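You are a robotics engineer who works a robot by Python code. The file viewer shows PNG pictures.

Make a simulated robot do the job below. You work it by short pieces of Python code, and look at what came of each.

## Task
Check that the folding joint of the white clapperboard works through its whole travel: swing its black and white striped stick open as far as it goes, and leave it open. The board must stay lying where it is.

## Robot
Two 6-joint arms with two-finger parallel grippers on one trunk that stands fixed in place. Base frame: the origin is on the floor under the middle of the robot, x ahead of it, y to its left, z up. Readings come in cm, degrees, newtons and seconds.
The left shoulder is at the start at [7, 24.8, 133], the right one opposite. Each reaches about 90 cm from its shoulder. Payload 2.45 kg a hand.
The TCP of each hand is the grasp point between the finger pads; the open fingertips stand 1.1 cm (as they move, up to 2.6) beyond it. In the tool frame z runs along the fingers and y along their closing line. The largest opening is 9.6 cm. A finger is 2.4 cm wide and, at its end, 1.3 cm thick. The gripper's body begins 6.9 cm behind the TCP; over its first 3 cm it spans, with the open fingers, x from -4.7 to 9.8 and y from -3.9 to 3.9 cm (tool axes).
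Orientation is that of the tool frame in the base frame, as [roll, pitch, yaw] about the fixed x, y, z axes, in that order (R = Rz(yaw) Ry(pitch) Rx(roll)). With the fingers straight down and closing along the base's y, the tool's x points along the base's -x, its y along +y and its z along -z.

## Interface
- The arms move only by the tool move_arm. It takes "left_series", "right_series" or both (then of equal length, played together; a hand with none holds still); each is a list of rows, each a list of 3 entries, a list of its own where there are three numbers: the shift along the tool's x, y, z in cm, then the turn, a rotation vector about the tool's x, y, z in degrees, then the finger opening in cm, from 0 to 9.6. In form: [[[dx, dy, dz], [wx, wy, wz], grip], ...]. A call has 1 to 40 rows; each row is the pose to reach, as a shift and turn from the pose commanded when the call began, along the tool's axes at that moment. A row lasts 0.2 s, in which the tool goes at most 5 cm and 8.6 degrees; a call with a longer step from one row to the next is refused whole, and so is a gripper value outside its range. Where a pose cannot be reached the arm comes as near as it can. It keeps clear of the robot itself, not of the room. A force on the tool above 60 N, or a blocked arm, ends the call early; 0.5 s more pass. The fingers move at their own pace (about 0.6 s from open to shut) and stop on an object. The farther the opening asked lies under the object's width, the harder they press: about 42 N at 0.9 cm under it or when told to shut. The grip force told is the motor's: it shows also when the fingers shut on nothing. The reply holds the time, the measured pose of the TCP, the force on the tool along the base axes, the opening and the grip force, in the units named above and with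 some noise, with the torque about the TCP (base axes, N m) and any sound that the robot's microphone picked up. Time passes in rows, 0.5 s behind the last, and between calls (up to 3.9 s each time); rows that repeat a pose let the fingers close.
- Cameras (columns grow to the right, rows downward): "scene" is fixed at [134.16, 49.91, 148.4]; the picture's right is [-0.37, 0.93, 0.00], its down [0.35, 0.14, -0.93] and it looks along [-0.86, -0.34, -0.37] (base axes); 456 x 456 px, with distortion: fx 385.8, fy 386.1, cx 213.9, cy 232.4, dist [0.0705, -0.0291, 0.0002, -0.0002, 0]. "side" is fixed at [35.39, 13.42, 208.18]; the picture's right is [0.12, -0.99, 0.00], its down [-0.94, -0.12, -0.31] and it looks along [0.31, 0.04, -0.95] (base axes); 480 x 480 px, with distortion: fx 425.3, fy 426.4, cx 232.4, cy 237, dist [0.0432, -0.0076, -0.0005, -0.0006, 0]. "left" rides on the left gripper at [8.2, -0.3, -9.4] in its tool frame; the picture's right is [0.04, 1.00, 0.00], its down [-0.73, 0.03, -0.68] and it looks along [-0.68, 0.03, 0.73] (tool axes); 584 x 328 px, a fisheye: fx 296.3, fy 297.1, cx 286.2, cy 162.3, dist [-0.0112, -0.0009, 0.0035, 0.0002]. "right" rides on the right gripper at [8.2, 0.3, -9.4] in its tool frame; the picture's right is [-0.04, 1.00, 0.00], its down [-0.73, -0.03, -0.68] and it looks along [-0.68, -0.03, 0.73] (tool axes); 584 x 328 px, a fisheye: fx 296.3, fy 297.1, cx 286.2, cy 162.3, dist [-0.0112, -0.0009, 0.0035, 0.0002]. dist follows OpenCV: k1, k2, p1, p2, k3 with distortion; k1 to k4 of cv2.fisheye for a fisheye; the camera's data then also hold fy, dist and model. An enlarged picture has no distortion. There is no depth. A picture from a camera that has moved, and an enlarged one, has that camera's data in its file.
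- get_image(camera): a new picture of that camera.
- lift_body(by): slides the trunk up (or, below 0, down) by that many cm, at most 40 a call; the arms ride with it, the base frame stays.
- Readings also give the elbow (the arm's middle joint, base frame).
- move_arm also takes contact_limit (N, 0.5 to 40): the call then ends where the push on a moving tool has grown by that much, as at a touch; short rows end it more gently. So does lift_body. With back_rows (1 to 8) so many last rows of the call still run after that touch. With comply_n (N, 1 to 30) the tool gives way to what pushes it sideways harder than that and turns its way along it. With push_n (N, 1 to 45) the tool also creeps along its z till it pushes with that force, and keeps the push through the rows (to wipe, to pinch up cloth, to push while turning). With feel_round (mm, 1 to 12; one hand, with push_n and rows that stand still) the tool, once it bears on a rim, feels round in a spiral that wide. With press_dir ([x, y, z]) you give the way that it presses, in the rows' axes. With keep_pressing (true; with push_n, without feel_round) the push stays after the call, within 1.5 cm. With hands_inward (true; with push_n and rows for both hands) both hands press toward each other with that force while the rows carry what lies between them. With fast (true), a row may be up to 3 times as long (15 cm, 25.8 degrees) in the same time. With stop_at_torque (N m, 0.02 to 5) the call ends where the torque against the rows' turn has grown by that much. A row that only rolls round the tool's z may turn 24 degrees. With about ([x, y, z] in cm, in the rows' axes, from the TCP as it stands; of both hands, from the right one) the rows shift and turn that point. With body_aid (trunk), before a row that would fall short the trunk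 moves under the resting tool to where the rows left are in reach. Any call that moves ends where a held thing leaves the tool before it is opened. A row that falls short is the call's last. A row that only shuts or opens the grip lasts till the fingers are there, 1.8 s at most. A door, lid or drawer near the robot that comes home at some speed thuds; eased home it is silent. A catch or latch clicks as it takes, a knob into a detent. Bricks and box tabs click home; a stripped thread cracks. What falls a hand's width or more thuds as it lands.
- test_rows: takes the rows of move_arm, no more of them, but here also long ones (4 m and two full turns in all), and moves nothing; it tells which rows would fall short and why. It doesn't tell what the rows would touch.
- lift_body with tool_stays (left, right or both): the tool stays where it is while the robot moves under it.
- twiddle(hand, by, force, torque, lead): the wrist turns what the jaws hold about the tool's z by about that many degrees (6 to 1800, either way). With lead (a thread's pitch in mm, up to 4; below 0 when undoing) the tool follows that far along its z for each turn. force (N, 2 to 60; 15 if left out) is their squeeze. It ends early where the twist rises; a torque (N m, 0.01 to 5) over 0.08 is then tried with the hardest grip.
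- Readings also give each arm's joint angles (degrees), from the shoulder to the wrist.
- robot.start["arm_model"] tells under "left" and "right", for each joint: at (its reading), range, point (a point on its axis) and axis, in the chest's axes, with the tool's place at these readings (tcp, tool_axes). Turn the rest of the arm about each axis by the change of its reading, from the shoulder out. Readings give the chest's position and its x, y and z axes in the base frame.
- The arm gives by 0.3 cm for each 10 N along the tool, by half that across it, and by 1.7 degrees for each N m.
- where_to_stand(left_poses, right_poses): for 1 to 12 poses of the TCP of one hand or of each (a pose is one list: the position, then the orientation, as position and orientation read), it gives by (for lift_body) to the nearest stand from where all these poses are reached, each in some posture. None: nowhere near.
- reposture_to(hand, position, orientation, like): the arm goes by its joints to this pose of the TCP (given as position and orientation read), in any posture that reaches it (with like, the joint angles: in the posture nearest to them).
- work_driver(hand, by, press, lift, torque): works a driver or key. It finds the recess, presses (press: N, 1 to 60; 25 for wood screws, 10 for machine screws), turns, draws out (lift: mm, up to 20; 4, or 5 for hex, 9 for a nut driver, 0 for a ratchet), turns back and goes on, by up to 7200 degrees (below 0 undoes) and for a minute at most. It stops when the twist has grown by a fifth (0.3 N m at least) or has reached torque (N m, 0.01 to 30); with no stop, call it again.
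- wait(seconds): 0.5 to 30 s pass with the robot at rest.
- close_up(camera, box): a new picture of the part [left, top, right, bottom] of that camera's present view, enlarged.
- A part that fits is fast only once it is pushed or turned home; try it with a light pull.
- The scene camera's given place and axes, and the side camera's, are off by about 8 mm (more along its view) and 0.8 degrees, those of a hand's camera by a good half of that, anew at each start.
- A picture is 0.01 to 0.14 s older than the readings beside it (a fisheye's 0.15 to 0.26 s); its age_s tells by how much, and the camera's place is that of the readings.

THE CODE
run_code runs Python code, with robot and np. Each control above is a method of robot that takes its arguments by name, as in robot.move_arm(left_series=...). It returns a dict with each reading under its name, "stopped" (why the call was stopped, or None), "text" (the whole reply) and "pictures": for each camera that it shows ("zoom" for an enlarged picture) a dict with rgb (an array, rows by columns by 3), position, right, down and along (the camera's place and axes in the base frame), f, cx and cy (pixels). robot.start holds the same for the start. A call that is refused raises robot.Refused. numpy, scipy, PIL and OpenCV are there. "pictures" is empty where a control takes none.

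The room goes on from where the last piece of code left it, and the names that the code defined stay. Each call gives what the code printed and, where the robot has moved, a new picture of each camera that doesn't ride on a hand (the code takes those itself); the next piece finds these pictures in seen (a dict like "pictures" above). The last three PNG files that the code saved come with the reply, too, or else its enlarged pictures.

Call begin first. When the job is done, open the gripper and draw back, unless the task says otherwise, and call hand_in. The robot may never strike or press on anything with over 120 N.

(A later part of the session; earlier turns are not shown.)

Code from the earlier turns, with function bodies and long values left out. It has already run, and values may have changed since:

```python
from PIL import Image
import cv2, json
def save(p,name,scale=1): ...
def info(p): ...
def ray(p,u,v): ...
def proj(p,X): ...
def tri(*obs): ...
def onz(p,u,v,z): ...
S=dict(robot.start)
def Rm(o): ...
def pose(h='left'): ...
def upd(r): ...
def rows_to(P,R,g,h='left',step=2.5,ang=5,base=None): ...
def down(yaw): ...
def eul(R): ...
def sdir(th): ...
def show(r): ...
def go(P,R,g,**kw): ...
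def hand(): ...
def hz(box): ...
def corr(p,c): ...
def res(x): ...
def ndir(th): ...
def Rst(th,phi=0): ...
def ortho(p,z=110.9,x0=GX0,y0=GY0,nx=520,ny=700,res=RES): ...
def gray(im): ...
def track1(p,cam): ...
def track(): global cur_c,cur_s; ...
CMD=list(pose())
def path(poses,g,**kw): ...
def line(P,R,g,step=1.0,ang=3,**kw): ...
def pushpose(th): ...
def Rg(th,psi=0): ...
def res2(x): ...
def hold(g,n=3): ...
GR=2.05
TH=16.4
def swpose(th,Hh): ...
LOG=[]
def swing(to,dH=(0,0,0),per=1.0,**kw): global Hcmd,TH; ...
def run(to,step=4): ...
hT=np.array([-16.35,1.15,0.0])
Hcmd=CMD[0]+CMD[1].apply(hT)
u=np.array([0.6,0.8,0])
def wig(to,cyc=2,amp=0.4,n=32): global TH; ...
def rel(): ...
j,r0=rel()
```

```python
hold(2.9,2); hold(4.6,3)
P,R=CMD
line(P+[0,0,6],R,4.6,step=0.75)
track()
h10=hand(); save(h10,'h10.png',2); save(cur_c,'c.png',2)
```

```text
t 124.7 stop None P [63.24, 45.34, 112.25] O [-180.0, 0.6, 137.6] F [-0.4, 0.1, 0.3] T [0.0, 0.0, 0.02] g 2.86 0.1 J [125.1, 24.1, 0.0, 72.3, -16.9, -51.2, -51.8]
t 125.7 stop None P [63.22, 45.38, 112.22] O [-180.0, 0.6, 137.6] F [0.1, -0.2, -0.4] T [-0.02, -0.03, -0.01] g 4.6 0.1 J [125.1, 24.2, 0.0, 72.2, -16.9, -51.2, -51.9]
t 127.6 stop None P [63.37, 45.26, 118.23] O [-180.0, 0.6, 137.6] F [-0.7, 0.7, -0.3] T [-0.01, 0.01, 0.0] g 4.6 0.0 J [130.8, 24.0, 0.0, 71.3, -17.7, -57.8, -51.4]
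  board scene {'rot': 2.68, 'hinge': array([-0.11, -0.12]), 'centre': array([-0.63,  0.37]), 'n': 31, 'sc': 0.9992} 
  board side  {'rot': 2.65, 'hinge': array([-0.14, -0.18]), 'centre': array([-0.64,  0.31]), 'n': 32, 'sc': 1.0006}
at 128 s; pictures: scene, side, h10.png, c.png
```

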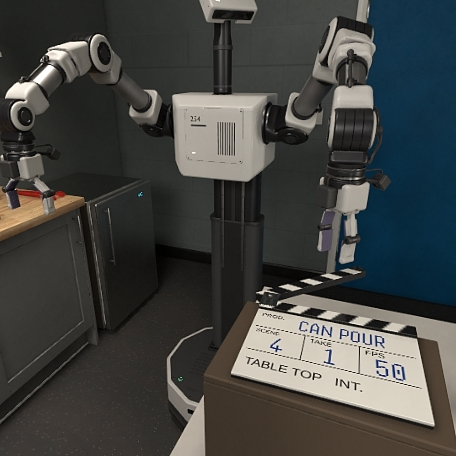

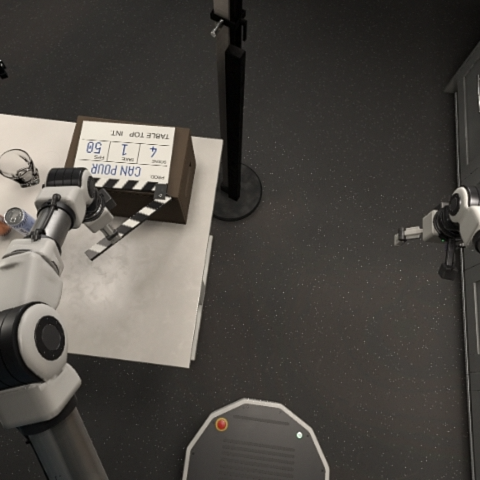

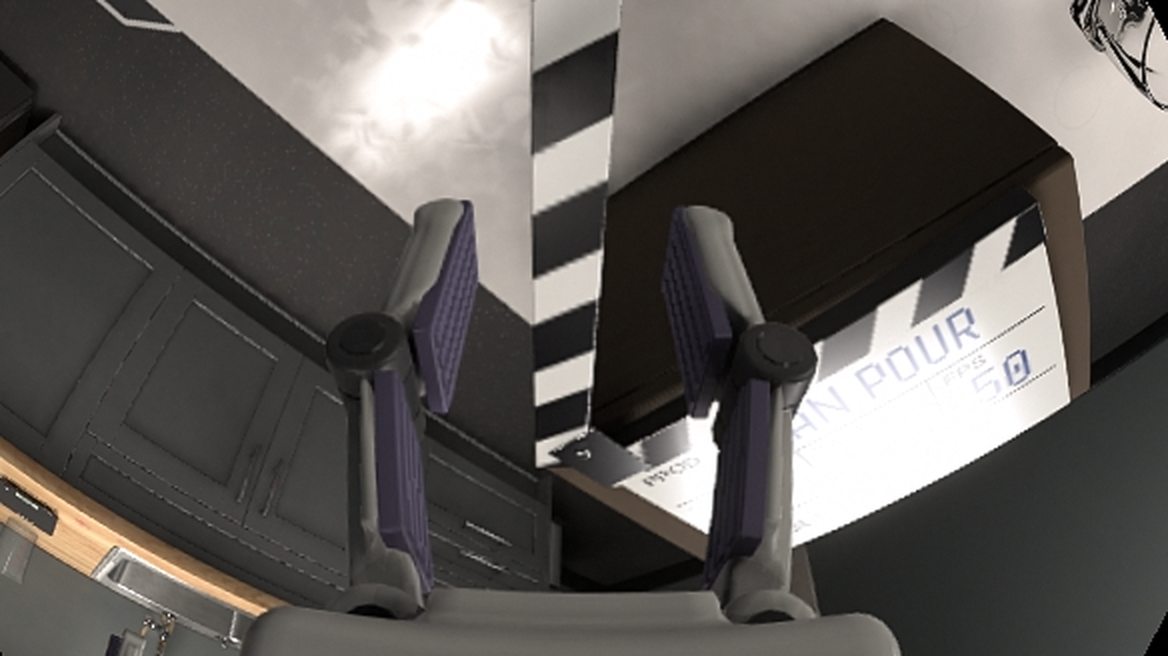

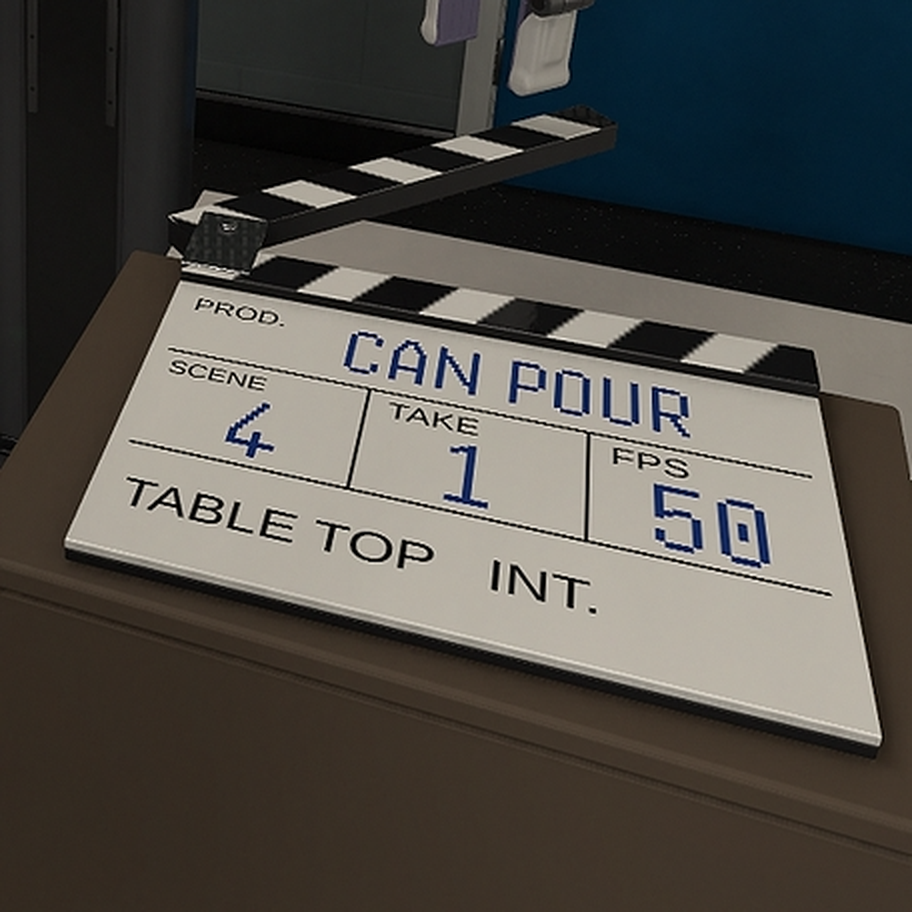

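```python
Rn=Rst(0,15); Pn=np.array([70.6,56.5,112.05])
print(robot.test_rows(left_series=rows_to(Pn+[2.4,0,0],Rn,4.2,step=500,ang=500))['text'])
line(Pn+[0,0,5],Rn,4.2,step=1.5,ang=4)
line(Pn,Rn,4.2,step=0.6,contact_limit=3)
track(); save(cur_c,'c.png',2)
h11=hand(); save(h11,'h11.png',2)
```

```text
every row is in reach
t 131.3 stop None P [70.56, 56.35, 117.19] O [164.7, 0.4, 89.9] F [-0.1, 0.7, -0.1] T [0.06, 0.03, 0.02] g 4.19 0.1 J [118.6, 31.0, 0.0, 46.2, -7.8, -55.4, -115.8]
t 133.6 stop None P [70.55, 56.49, 112.24] O [164.7, 0.4, 89.9] F [0.0, 0.2, 0.5] T [-0.03, 0.0, -0.03] g 4.19 0.1 J [113.9, 31.1, 0.0, 46.9, -5.4, -50.5, -117.3]
  board scene {'rot': 2.68, 'hinge': array([-0.11, -0.12]), 'centre': array([-0.63,  0.37]), 'n': 31, 'sc': 0.9992} 
  board side  {'rot': 2.65, 'hinge': array([-0.14, -0.18]), 'centre': array([-0.64,  0.31]), 'n': 32, 'sc': 1.0007}
at 134 s; pictures: scene, side, c.png, h11.png
```

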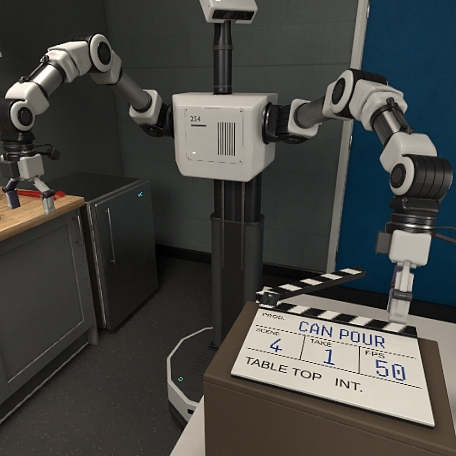

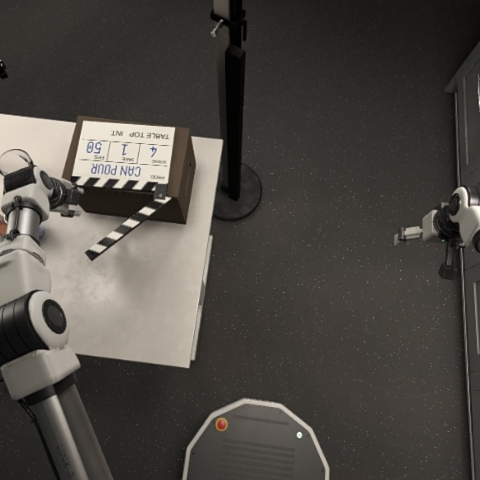

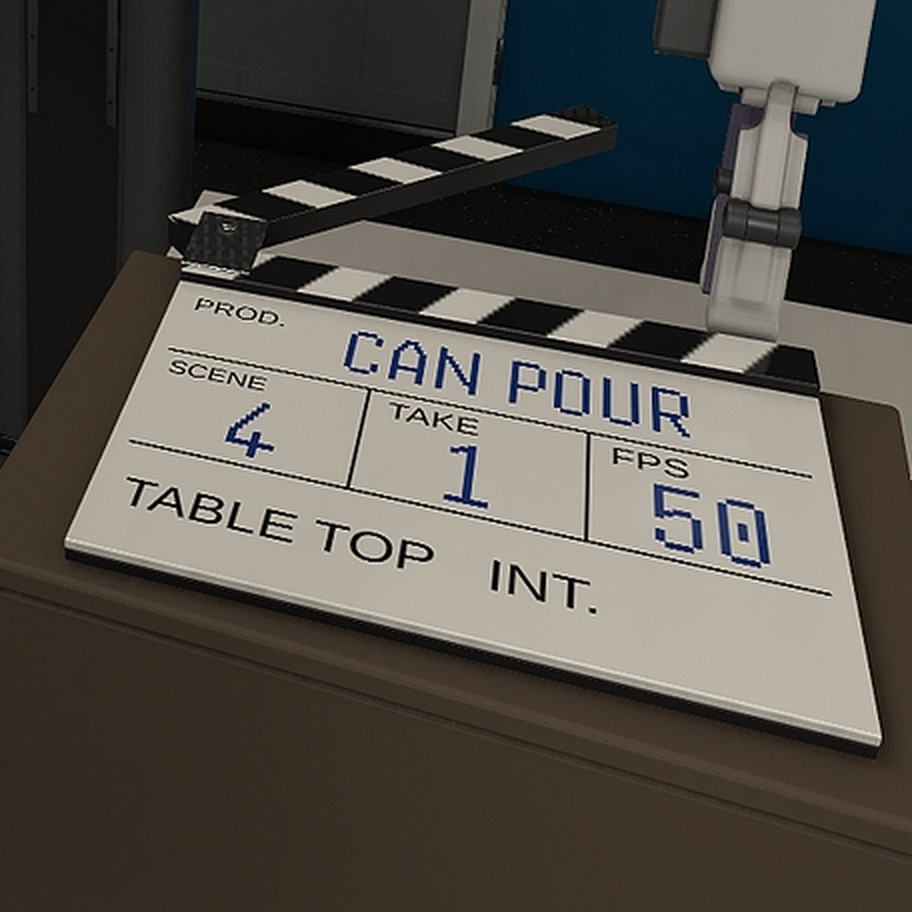

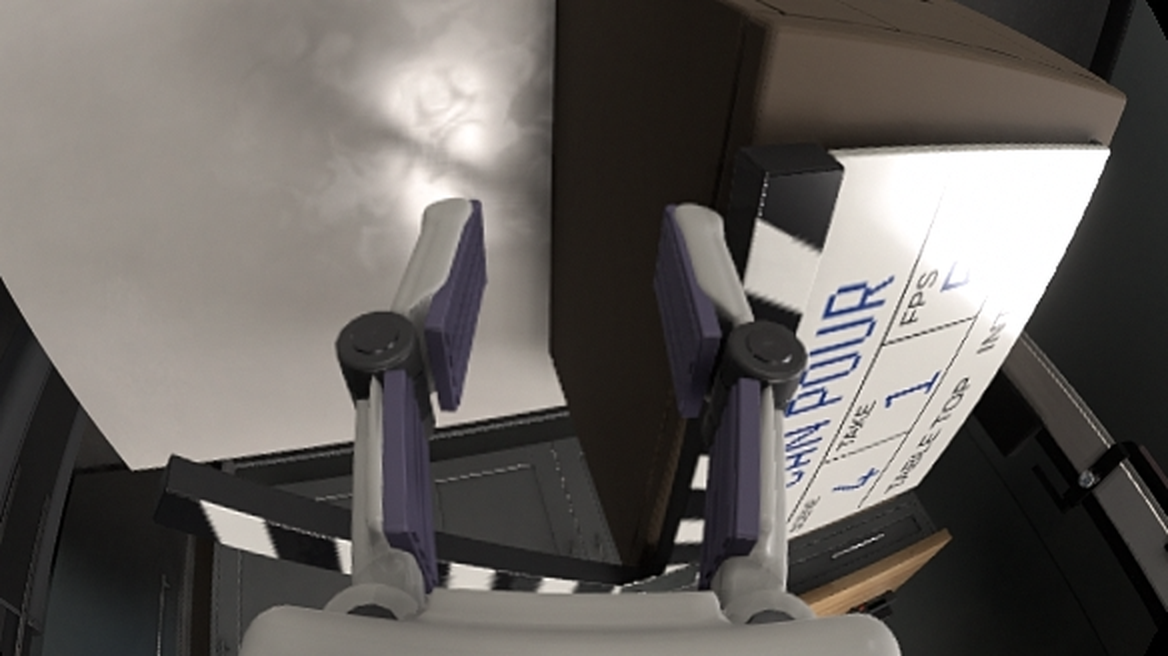

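```python
P=CMD[0]+[0.5,0,-0.12]
for k in range(9):
    line(P,Rn,4.2,step=0.13,contact_limit=4)
    a,b=track()
    if S['stopped'] or a['centre'][0]>-0.1 or a['rot']<0.4: break
    P=P+[0.25,0,0]
save(cur_c,'c.png',2)
```

```text
t 135.8 stop None P [71.04, 56.3, 112.0] O [164.7, 0.4, 89.9] F [-0.5, 0.6, 0.4] T [0.01, -0.01, 0.03] g 4.19 0.0 J [112.6, 30.7, 0.0, 44.7, -4.3, -51.5, -117.7]
  board scene {'rot': 2.68, 'hinge': array([-0.11, -0.12]), 'centre': array([-0.63,  0.37]), 'n': 31, 'sc': 0.9992} 
  board side  {'rot': 2.65, 'hinge': array([-0.14, -0.18]), 'centre': array([-0.64,  0.31]), 'n': 32, 'sc': 1.0007}
t 136.6 stop None P [71.17, 56.58, 112.04] O [164.7, 0.4, 89.9] F [-0.5, -0.5, -0.3] T [0.01, 0.0, 0.0] g 4.19 0.0 J [112.0, 30.5, 0.0, 43.5, -3.9, -52.2, -117.8]
  board scene {'rot': 2.68, 'hinge': array([-0.11, -0.12]), 'centre': array([-0.63,  0.37]), 'n': 31, 'sc': 0.9992} 
  board side  {'rot': 2.65, 'hinge': array([-0.14, -0.18]), 'centre': array([-0.64,  0.31]), 'n': 32, 'sc': 1.0007}
t 137.3 stop None P [71.47, 56.46, 111.95] O [164.7, 0.4, 89.9] F [0.0, 1.3, 0.4] T [-0.01, -0.02, -0.01] g 4.19 0.1 J [111.2, 30.2, 0.0, 42.1, -3.4, -52.9, -118.0]
  board scene {'rot': 2.47, 'hinge': array([-0.1 , -0.11]), 'centre': array([-0.58,  0.33]), 'n': 31, 'sc': 0.9991} 
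  board side  {'rot': 2.45, 'hinge': array([-0.13, -0.18]), 'centre': array([-0.59,  0.28]), 'n': 32, 'sc': 1.0007}
t 138.2 stop None P [71.59, 56.57, 112.13] O [164.7, 0.4, 89.9] F [0.0, -0.1, 0.0] T [-0.04, 0.03, 0.0] g 4.19 0.1 J [110.4, 30.0, 0.0, 40.6, -2.8, -53.7, -118.2]
  board scene {'rot': 1.74, 'hinge': array([-0.09, -0.11]), 'centre': array([-0.43,  0.2 ]), 'n': 32, 'sc': 0.9994} 
  board side  {'rot': 1.71, 'hinge': array([-0.11, -0.16]), 'centre': array([-0.43,  0.16]), 'n': 32, 'sc': 1.0004}
t 139.0 stop None P [72.02, 56.45, 112.18] O [164.7, 0.4, 89.9] F [0.0, -0.3, -1.7] T [0.01, 0.03, -0.03] g 4.19 0.0 J [109.7, 29.8, 0.0, 39.2, -2.3, -54.5, -118.2]
  board scene {'rot': 1.15, 'hinge': array([-0.08, -0.11]), 'centre': array([-0.3,  0.1]), 'n': 31, 'sc': 0.9995} 
  board side  {'rot': 1.13, 'hinge': array([-0.1 , -0.14]), 'centre': array([-0.31,  0.07]), 'n': 32, 'sc': 1.0003}
t 139.7 stop None P [72.31, 56.5, 112.05] O [164.7, 0.4, 89.9] F [-0.1, -0.9, 0.1] T [0.0, -0.02, 0.02] g 4.19 0.1 J [108.8, 29.5, 0.0, 37.4, -1.7, -55.5, -118.4]
  board scene {'rot': 0.56, 'hinge': array([-0.08, -0.11]), 'centre': array([-0.18, -0.01]), 'n': 33, 'sc': 0.9998} 
  board side  {'rot': 0.55, 'hinge': array([-0.09, -0.12]), 'centre': array([-0.19, -0.02]), 'n': 32, 'sc': 1.0001}
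t 140.5 stop None P [72.6, 56.41, 112.0] O [164.7, 0.4, 89.9] F [-0.4, 1.7, 0.4] T [0.02, -0.03, 0.01] g 4.19 0.1 J [107.9, 29.3, 0.0, 35.8, -1.2, -56.3, -118.5]
  board scene {'rot': -0.2, 'hinge': array([-0.06, -0.11]), 'centre': array([-0.03, -0.15]), 'n': 33, 'sc': 1.0} 
  board side  {'rot': -0.22, 'hinge': array([-0.07, -0.1 ]), 'centre': array([-0.03, -0.14]), 'n': 32, 'sc': 1.0001}
at 140 s; pictures: scene, side, c.png
```

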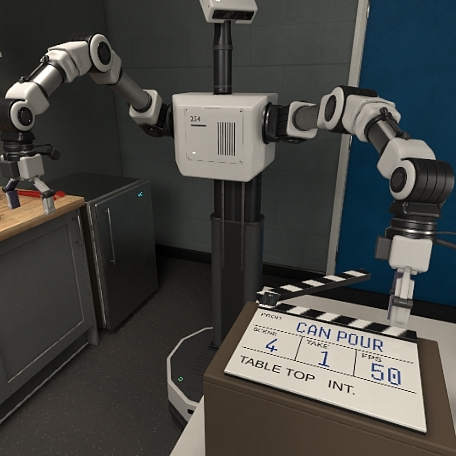

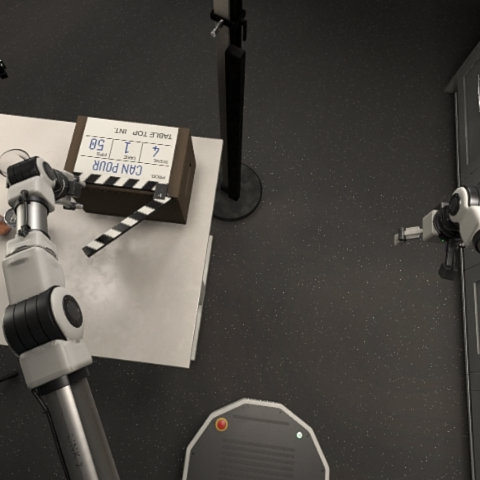

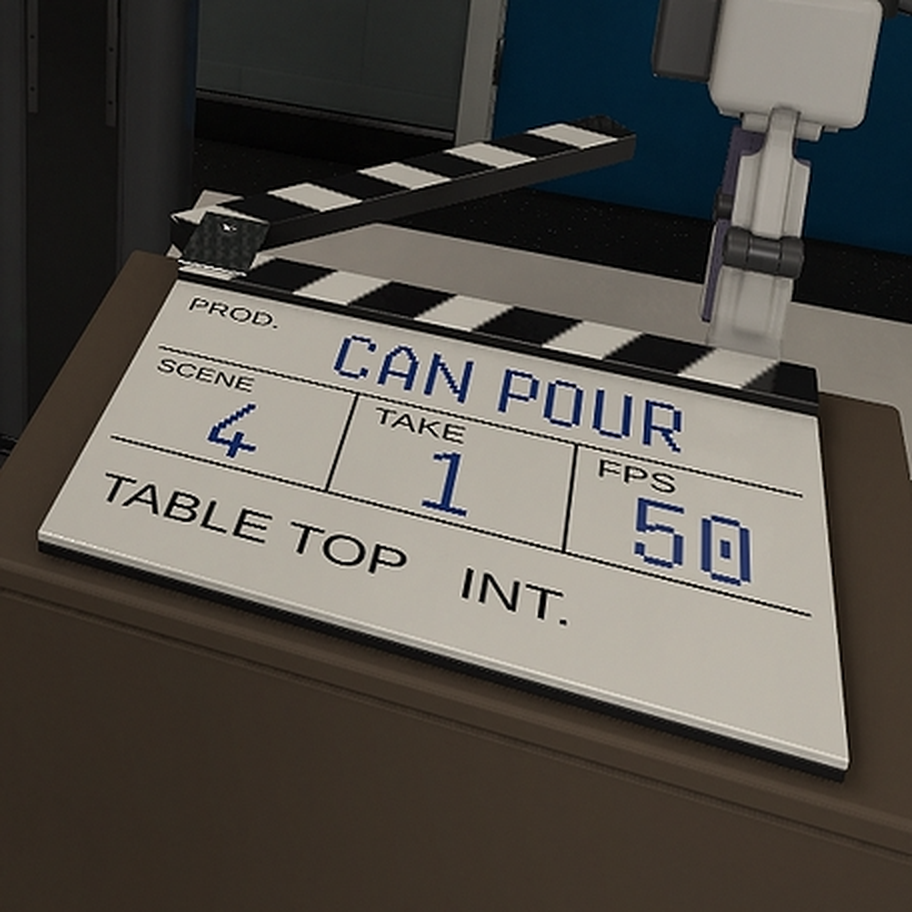

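```python
line(CMD[0]+[-1.5,0,0.3],Rn,4.2,step=0.4)
line(CMD[0]+[-1,0,9],Rn,4.2,step=1.5)
line([43,48.7,124],down(180),9.6,step=2,ang=5)
show(upd(robot.wait(seconds=10)))
track()
zf=robot.close_up(camera='side',box=[60,110,215,265])['pictures']['zoom']
o=ortho(zf,111.75,55,28,860,720); Image.fromarray(o).save('o.png')
# stripe centroids -> direction of each stick
g=cv2.cvtColor(o,cv2.COLOR_RGB2GRAY)
zf2=robot.close_up(camera='scene',box=[245,240,425,345])['pictures']['zoom']
o2=ortho(zf2,111.75,55,28,560,720); Image.fromarray(o2).save('o2.png')
save(zf,'zf.png',2)
```

```text
t 141.7 stop None P [71.04, 56.47, 112.45] O [164.6, 0.4, 89.9] F [-1.1, -0.3, 0.7] T [-0.01, 0.01, -0.01] g 4.19 0.1 J [112.9, 30.6, 0.0, 44.7, -4.5, -51.8, -117.5]
t 143.7 stop None P [69.9, 56.61, 121.33] O [164.7, 0.4, 89.9] F [-0.1, 0.3, 0.0] T [-0.01, -0.01, 0.0] g 4.19 0.1 J [123.1, 31.1, 0.0, 46.7, -10.2, -58.9, -114.5]
t 148.0 stop None P [43.49, 48.78, 124.0] O [-179.9, 0.3, 178.3] F [0.1, 0.1, -1.1] T [-0.01, -0.02, -0.01] g 9.62 0.2 J [170.6, 53.5, 0.0, 110.4, -58.3, -68.6, 15.8]
    left hand out of reach, approached as far as the arm can: row 19 (row 19: joint 1 at its end (1 is at the shoulder); short by 0.7 cm and 2.0 degrees)
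t 158.0 stop None P [43.45, 48.8, 124.01] O [-179.9, 0.3, 178.2] F [0.0, -0.2, -0.1] T [0.0, 0.01, -0.01] g 9.62 0.2 J [170.6, 53.5, 0.0, 110.4, -58.2, -68.6, 15.7]
  board scene {'rot': -0.2, 'hinge': array([-0.07, -0.11]), 'centre': array([-0.03, -0.15]), 'n': 33, 'sc': 1.0} 
  board side  {'rot': -0.22, 'hinge': array([-0.07, -0.1 ]), 'centre': array([-0.03, -0.14]), 'n': 32, 'sc': 1.0001}
at 158 s; pictures: scene, side, o.png, o2.png, zf.png
```

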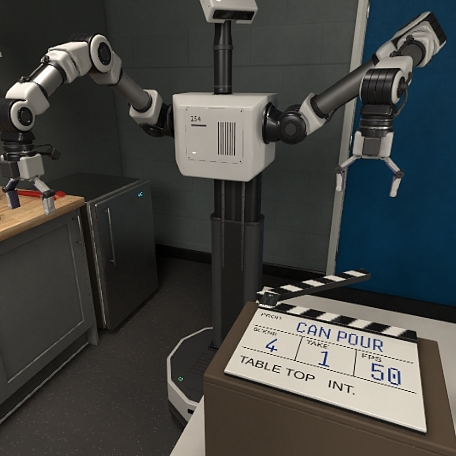

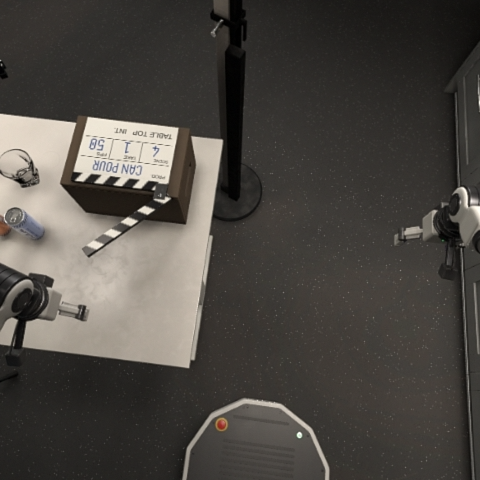

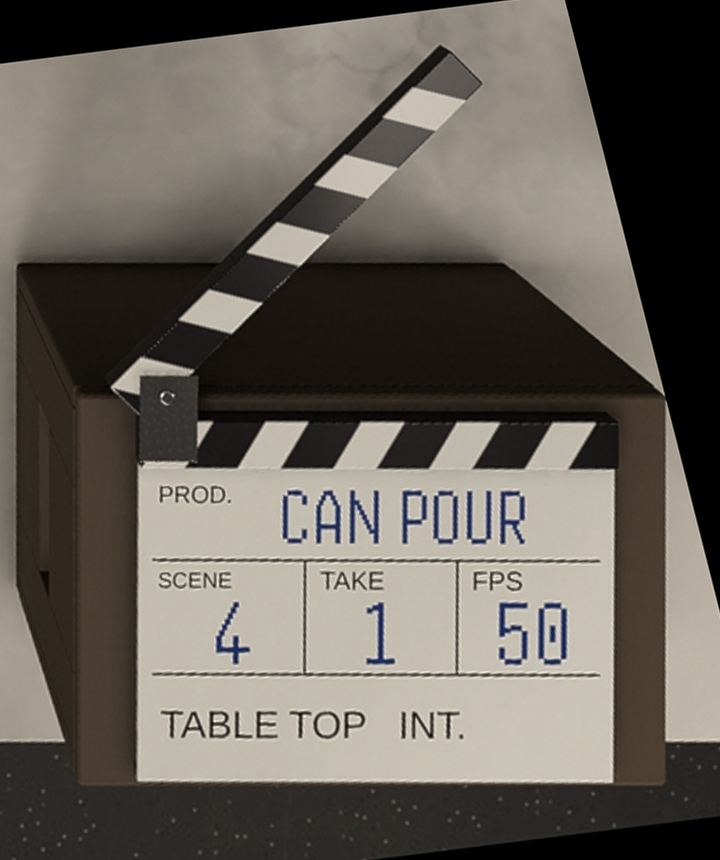

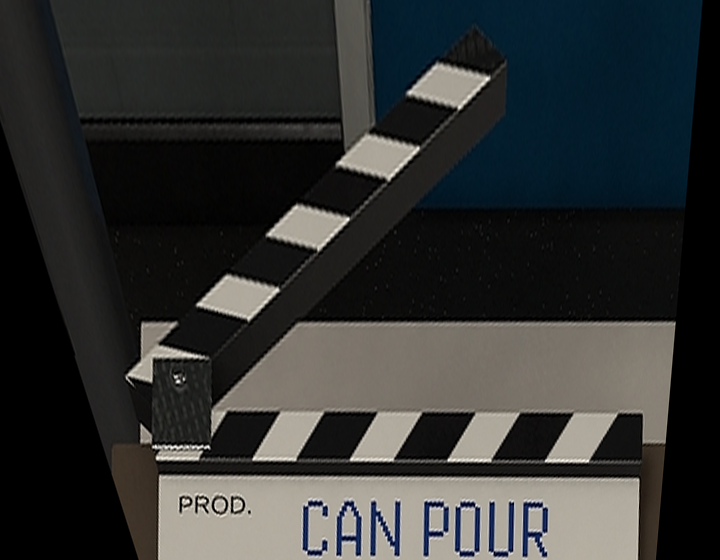

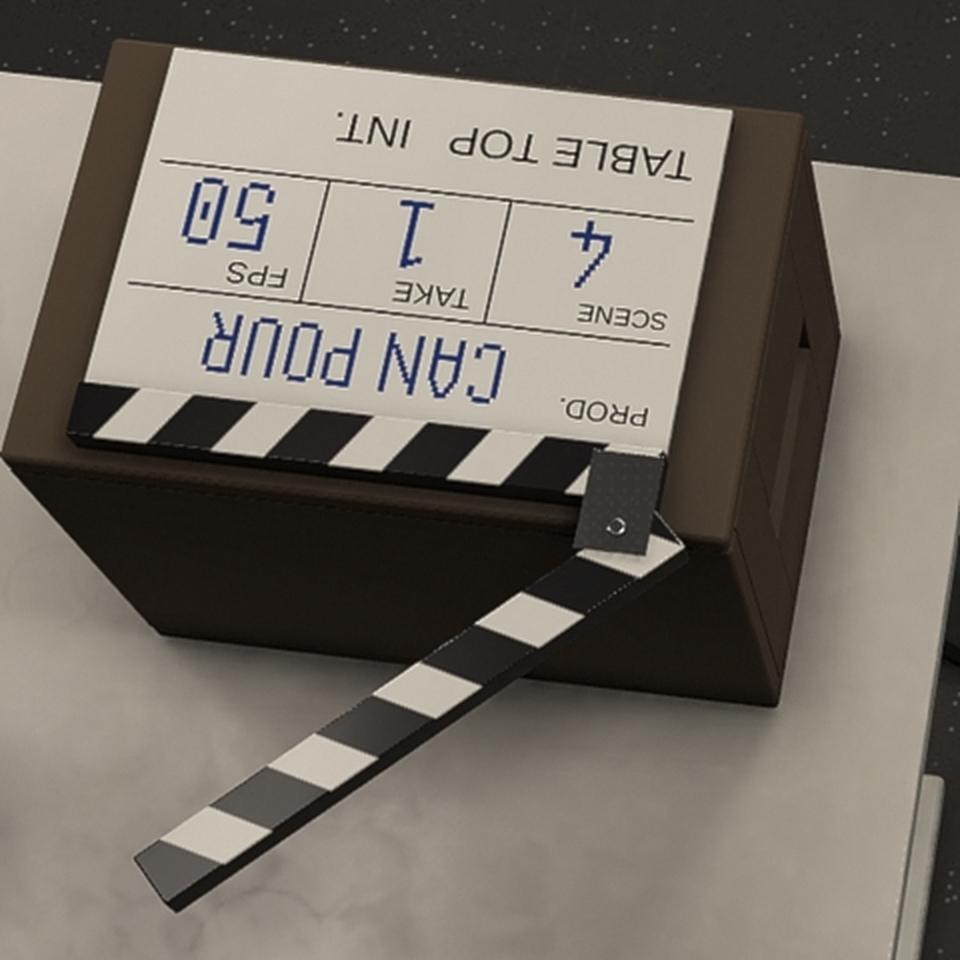

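Request:
hand_in()

```text
Handed in.
```

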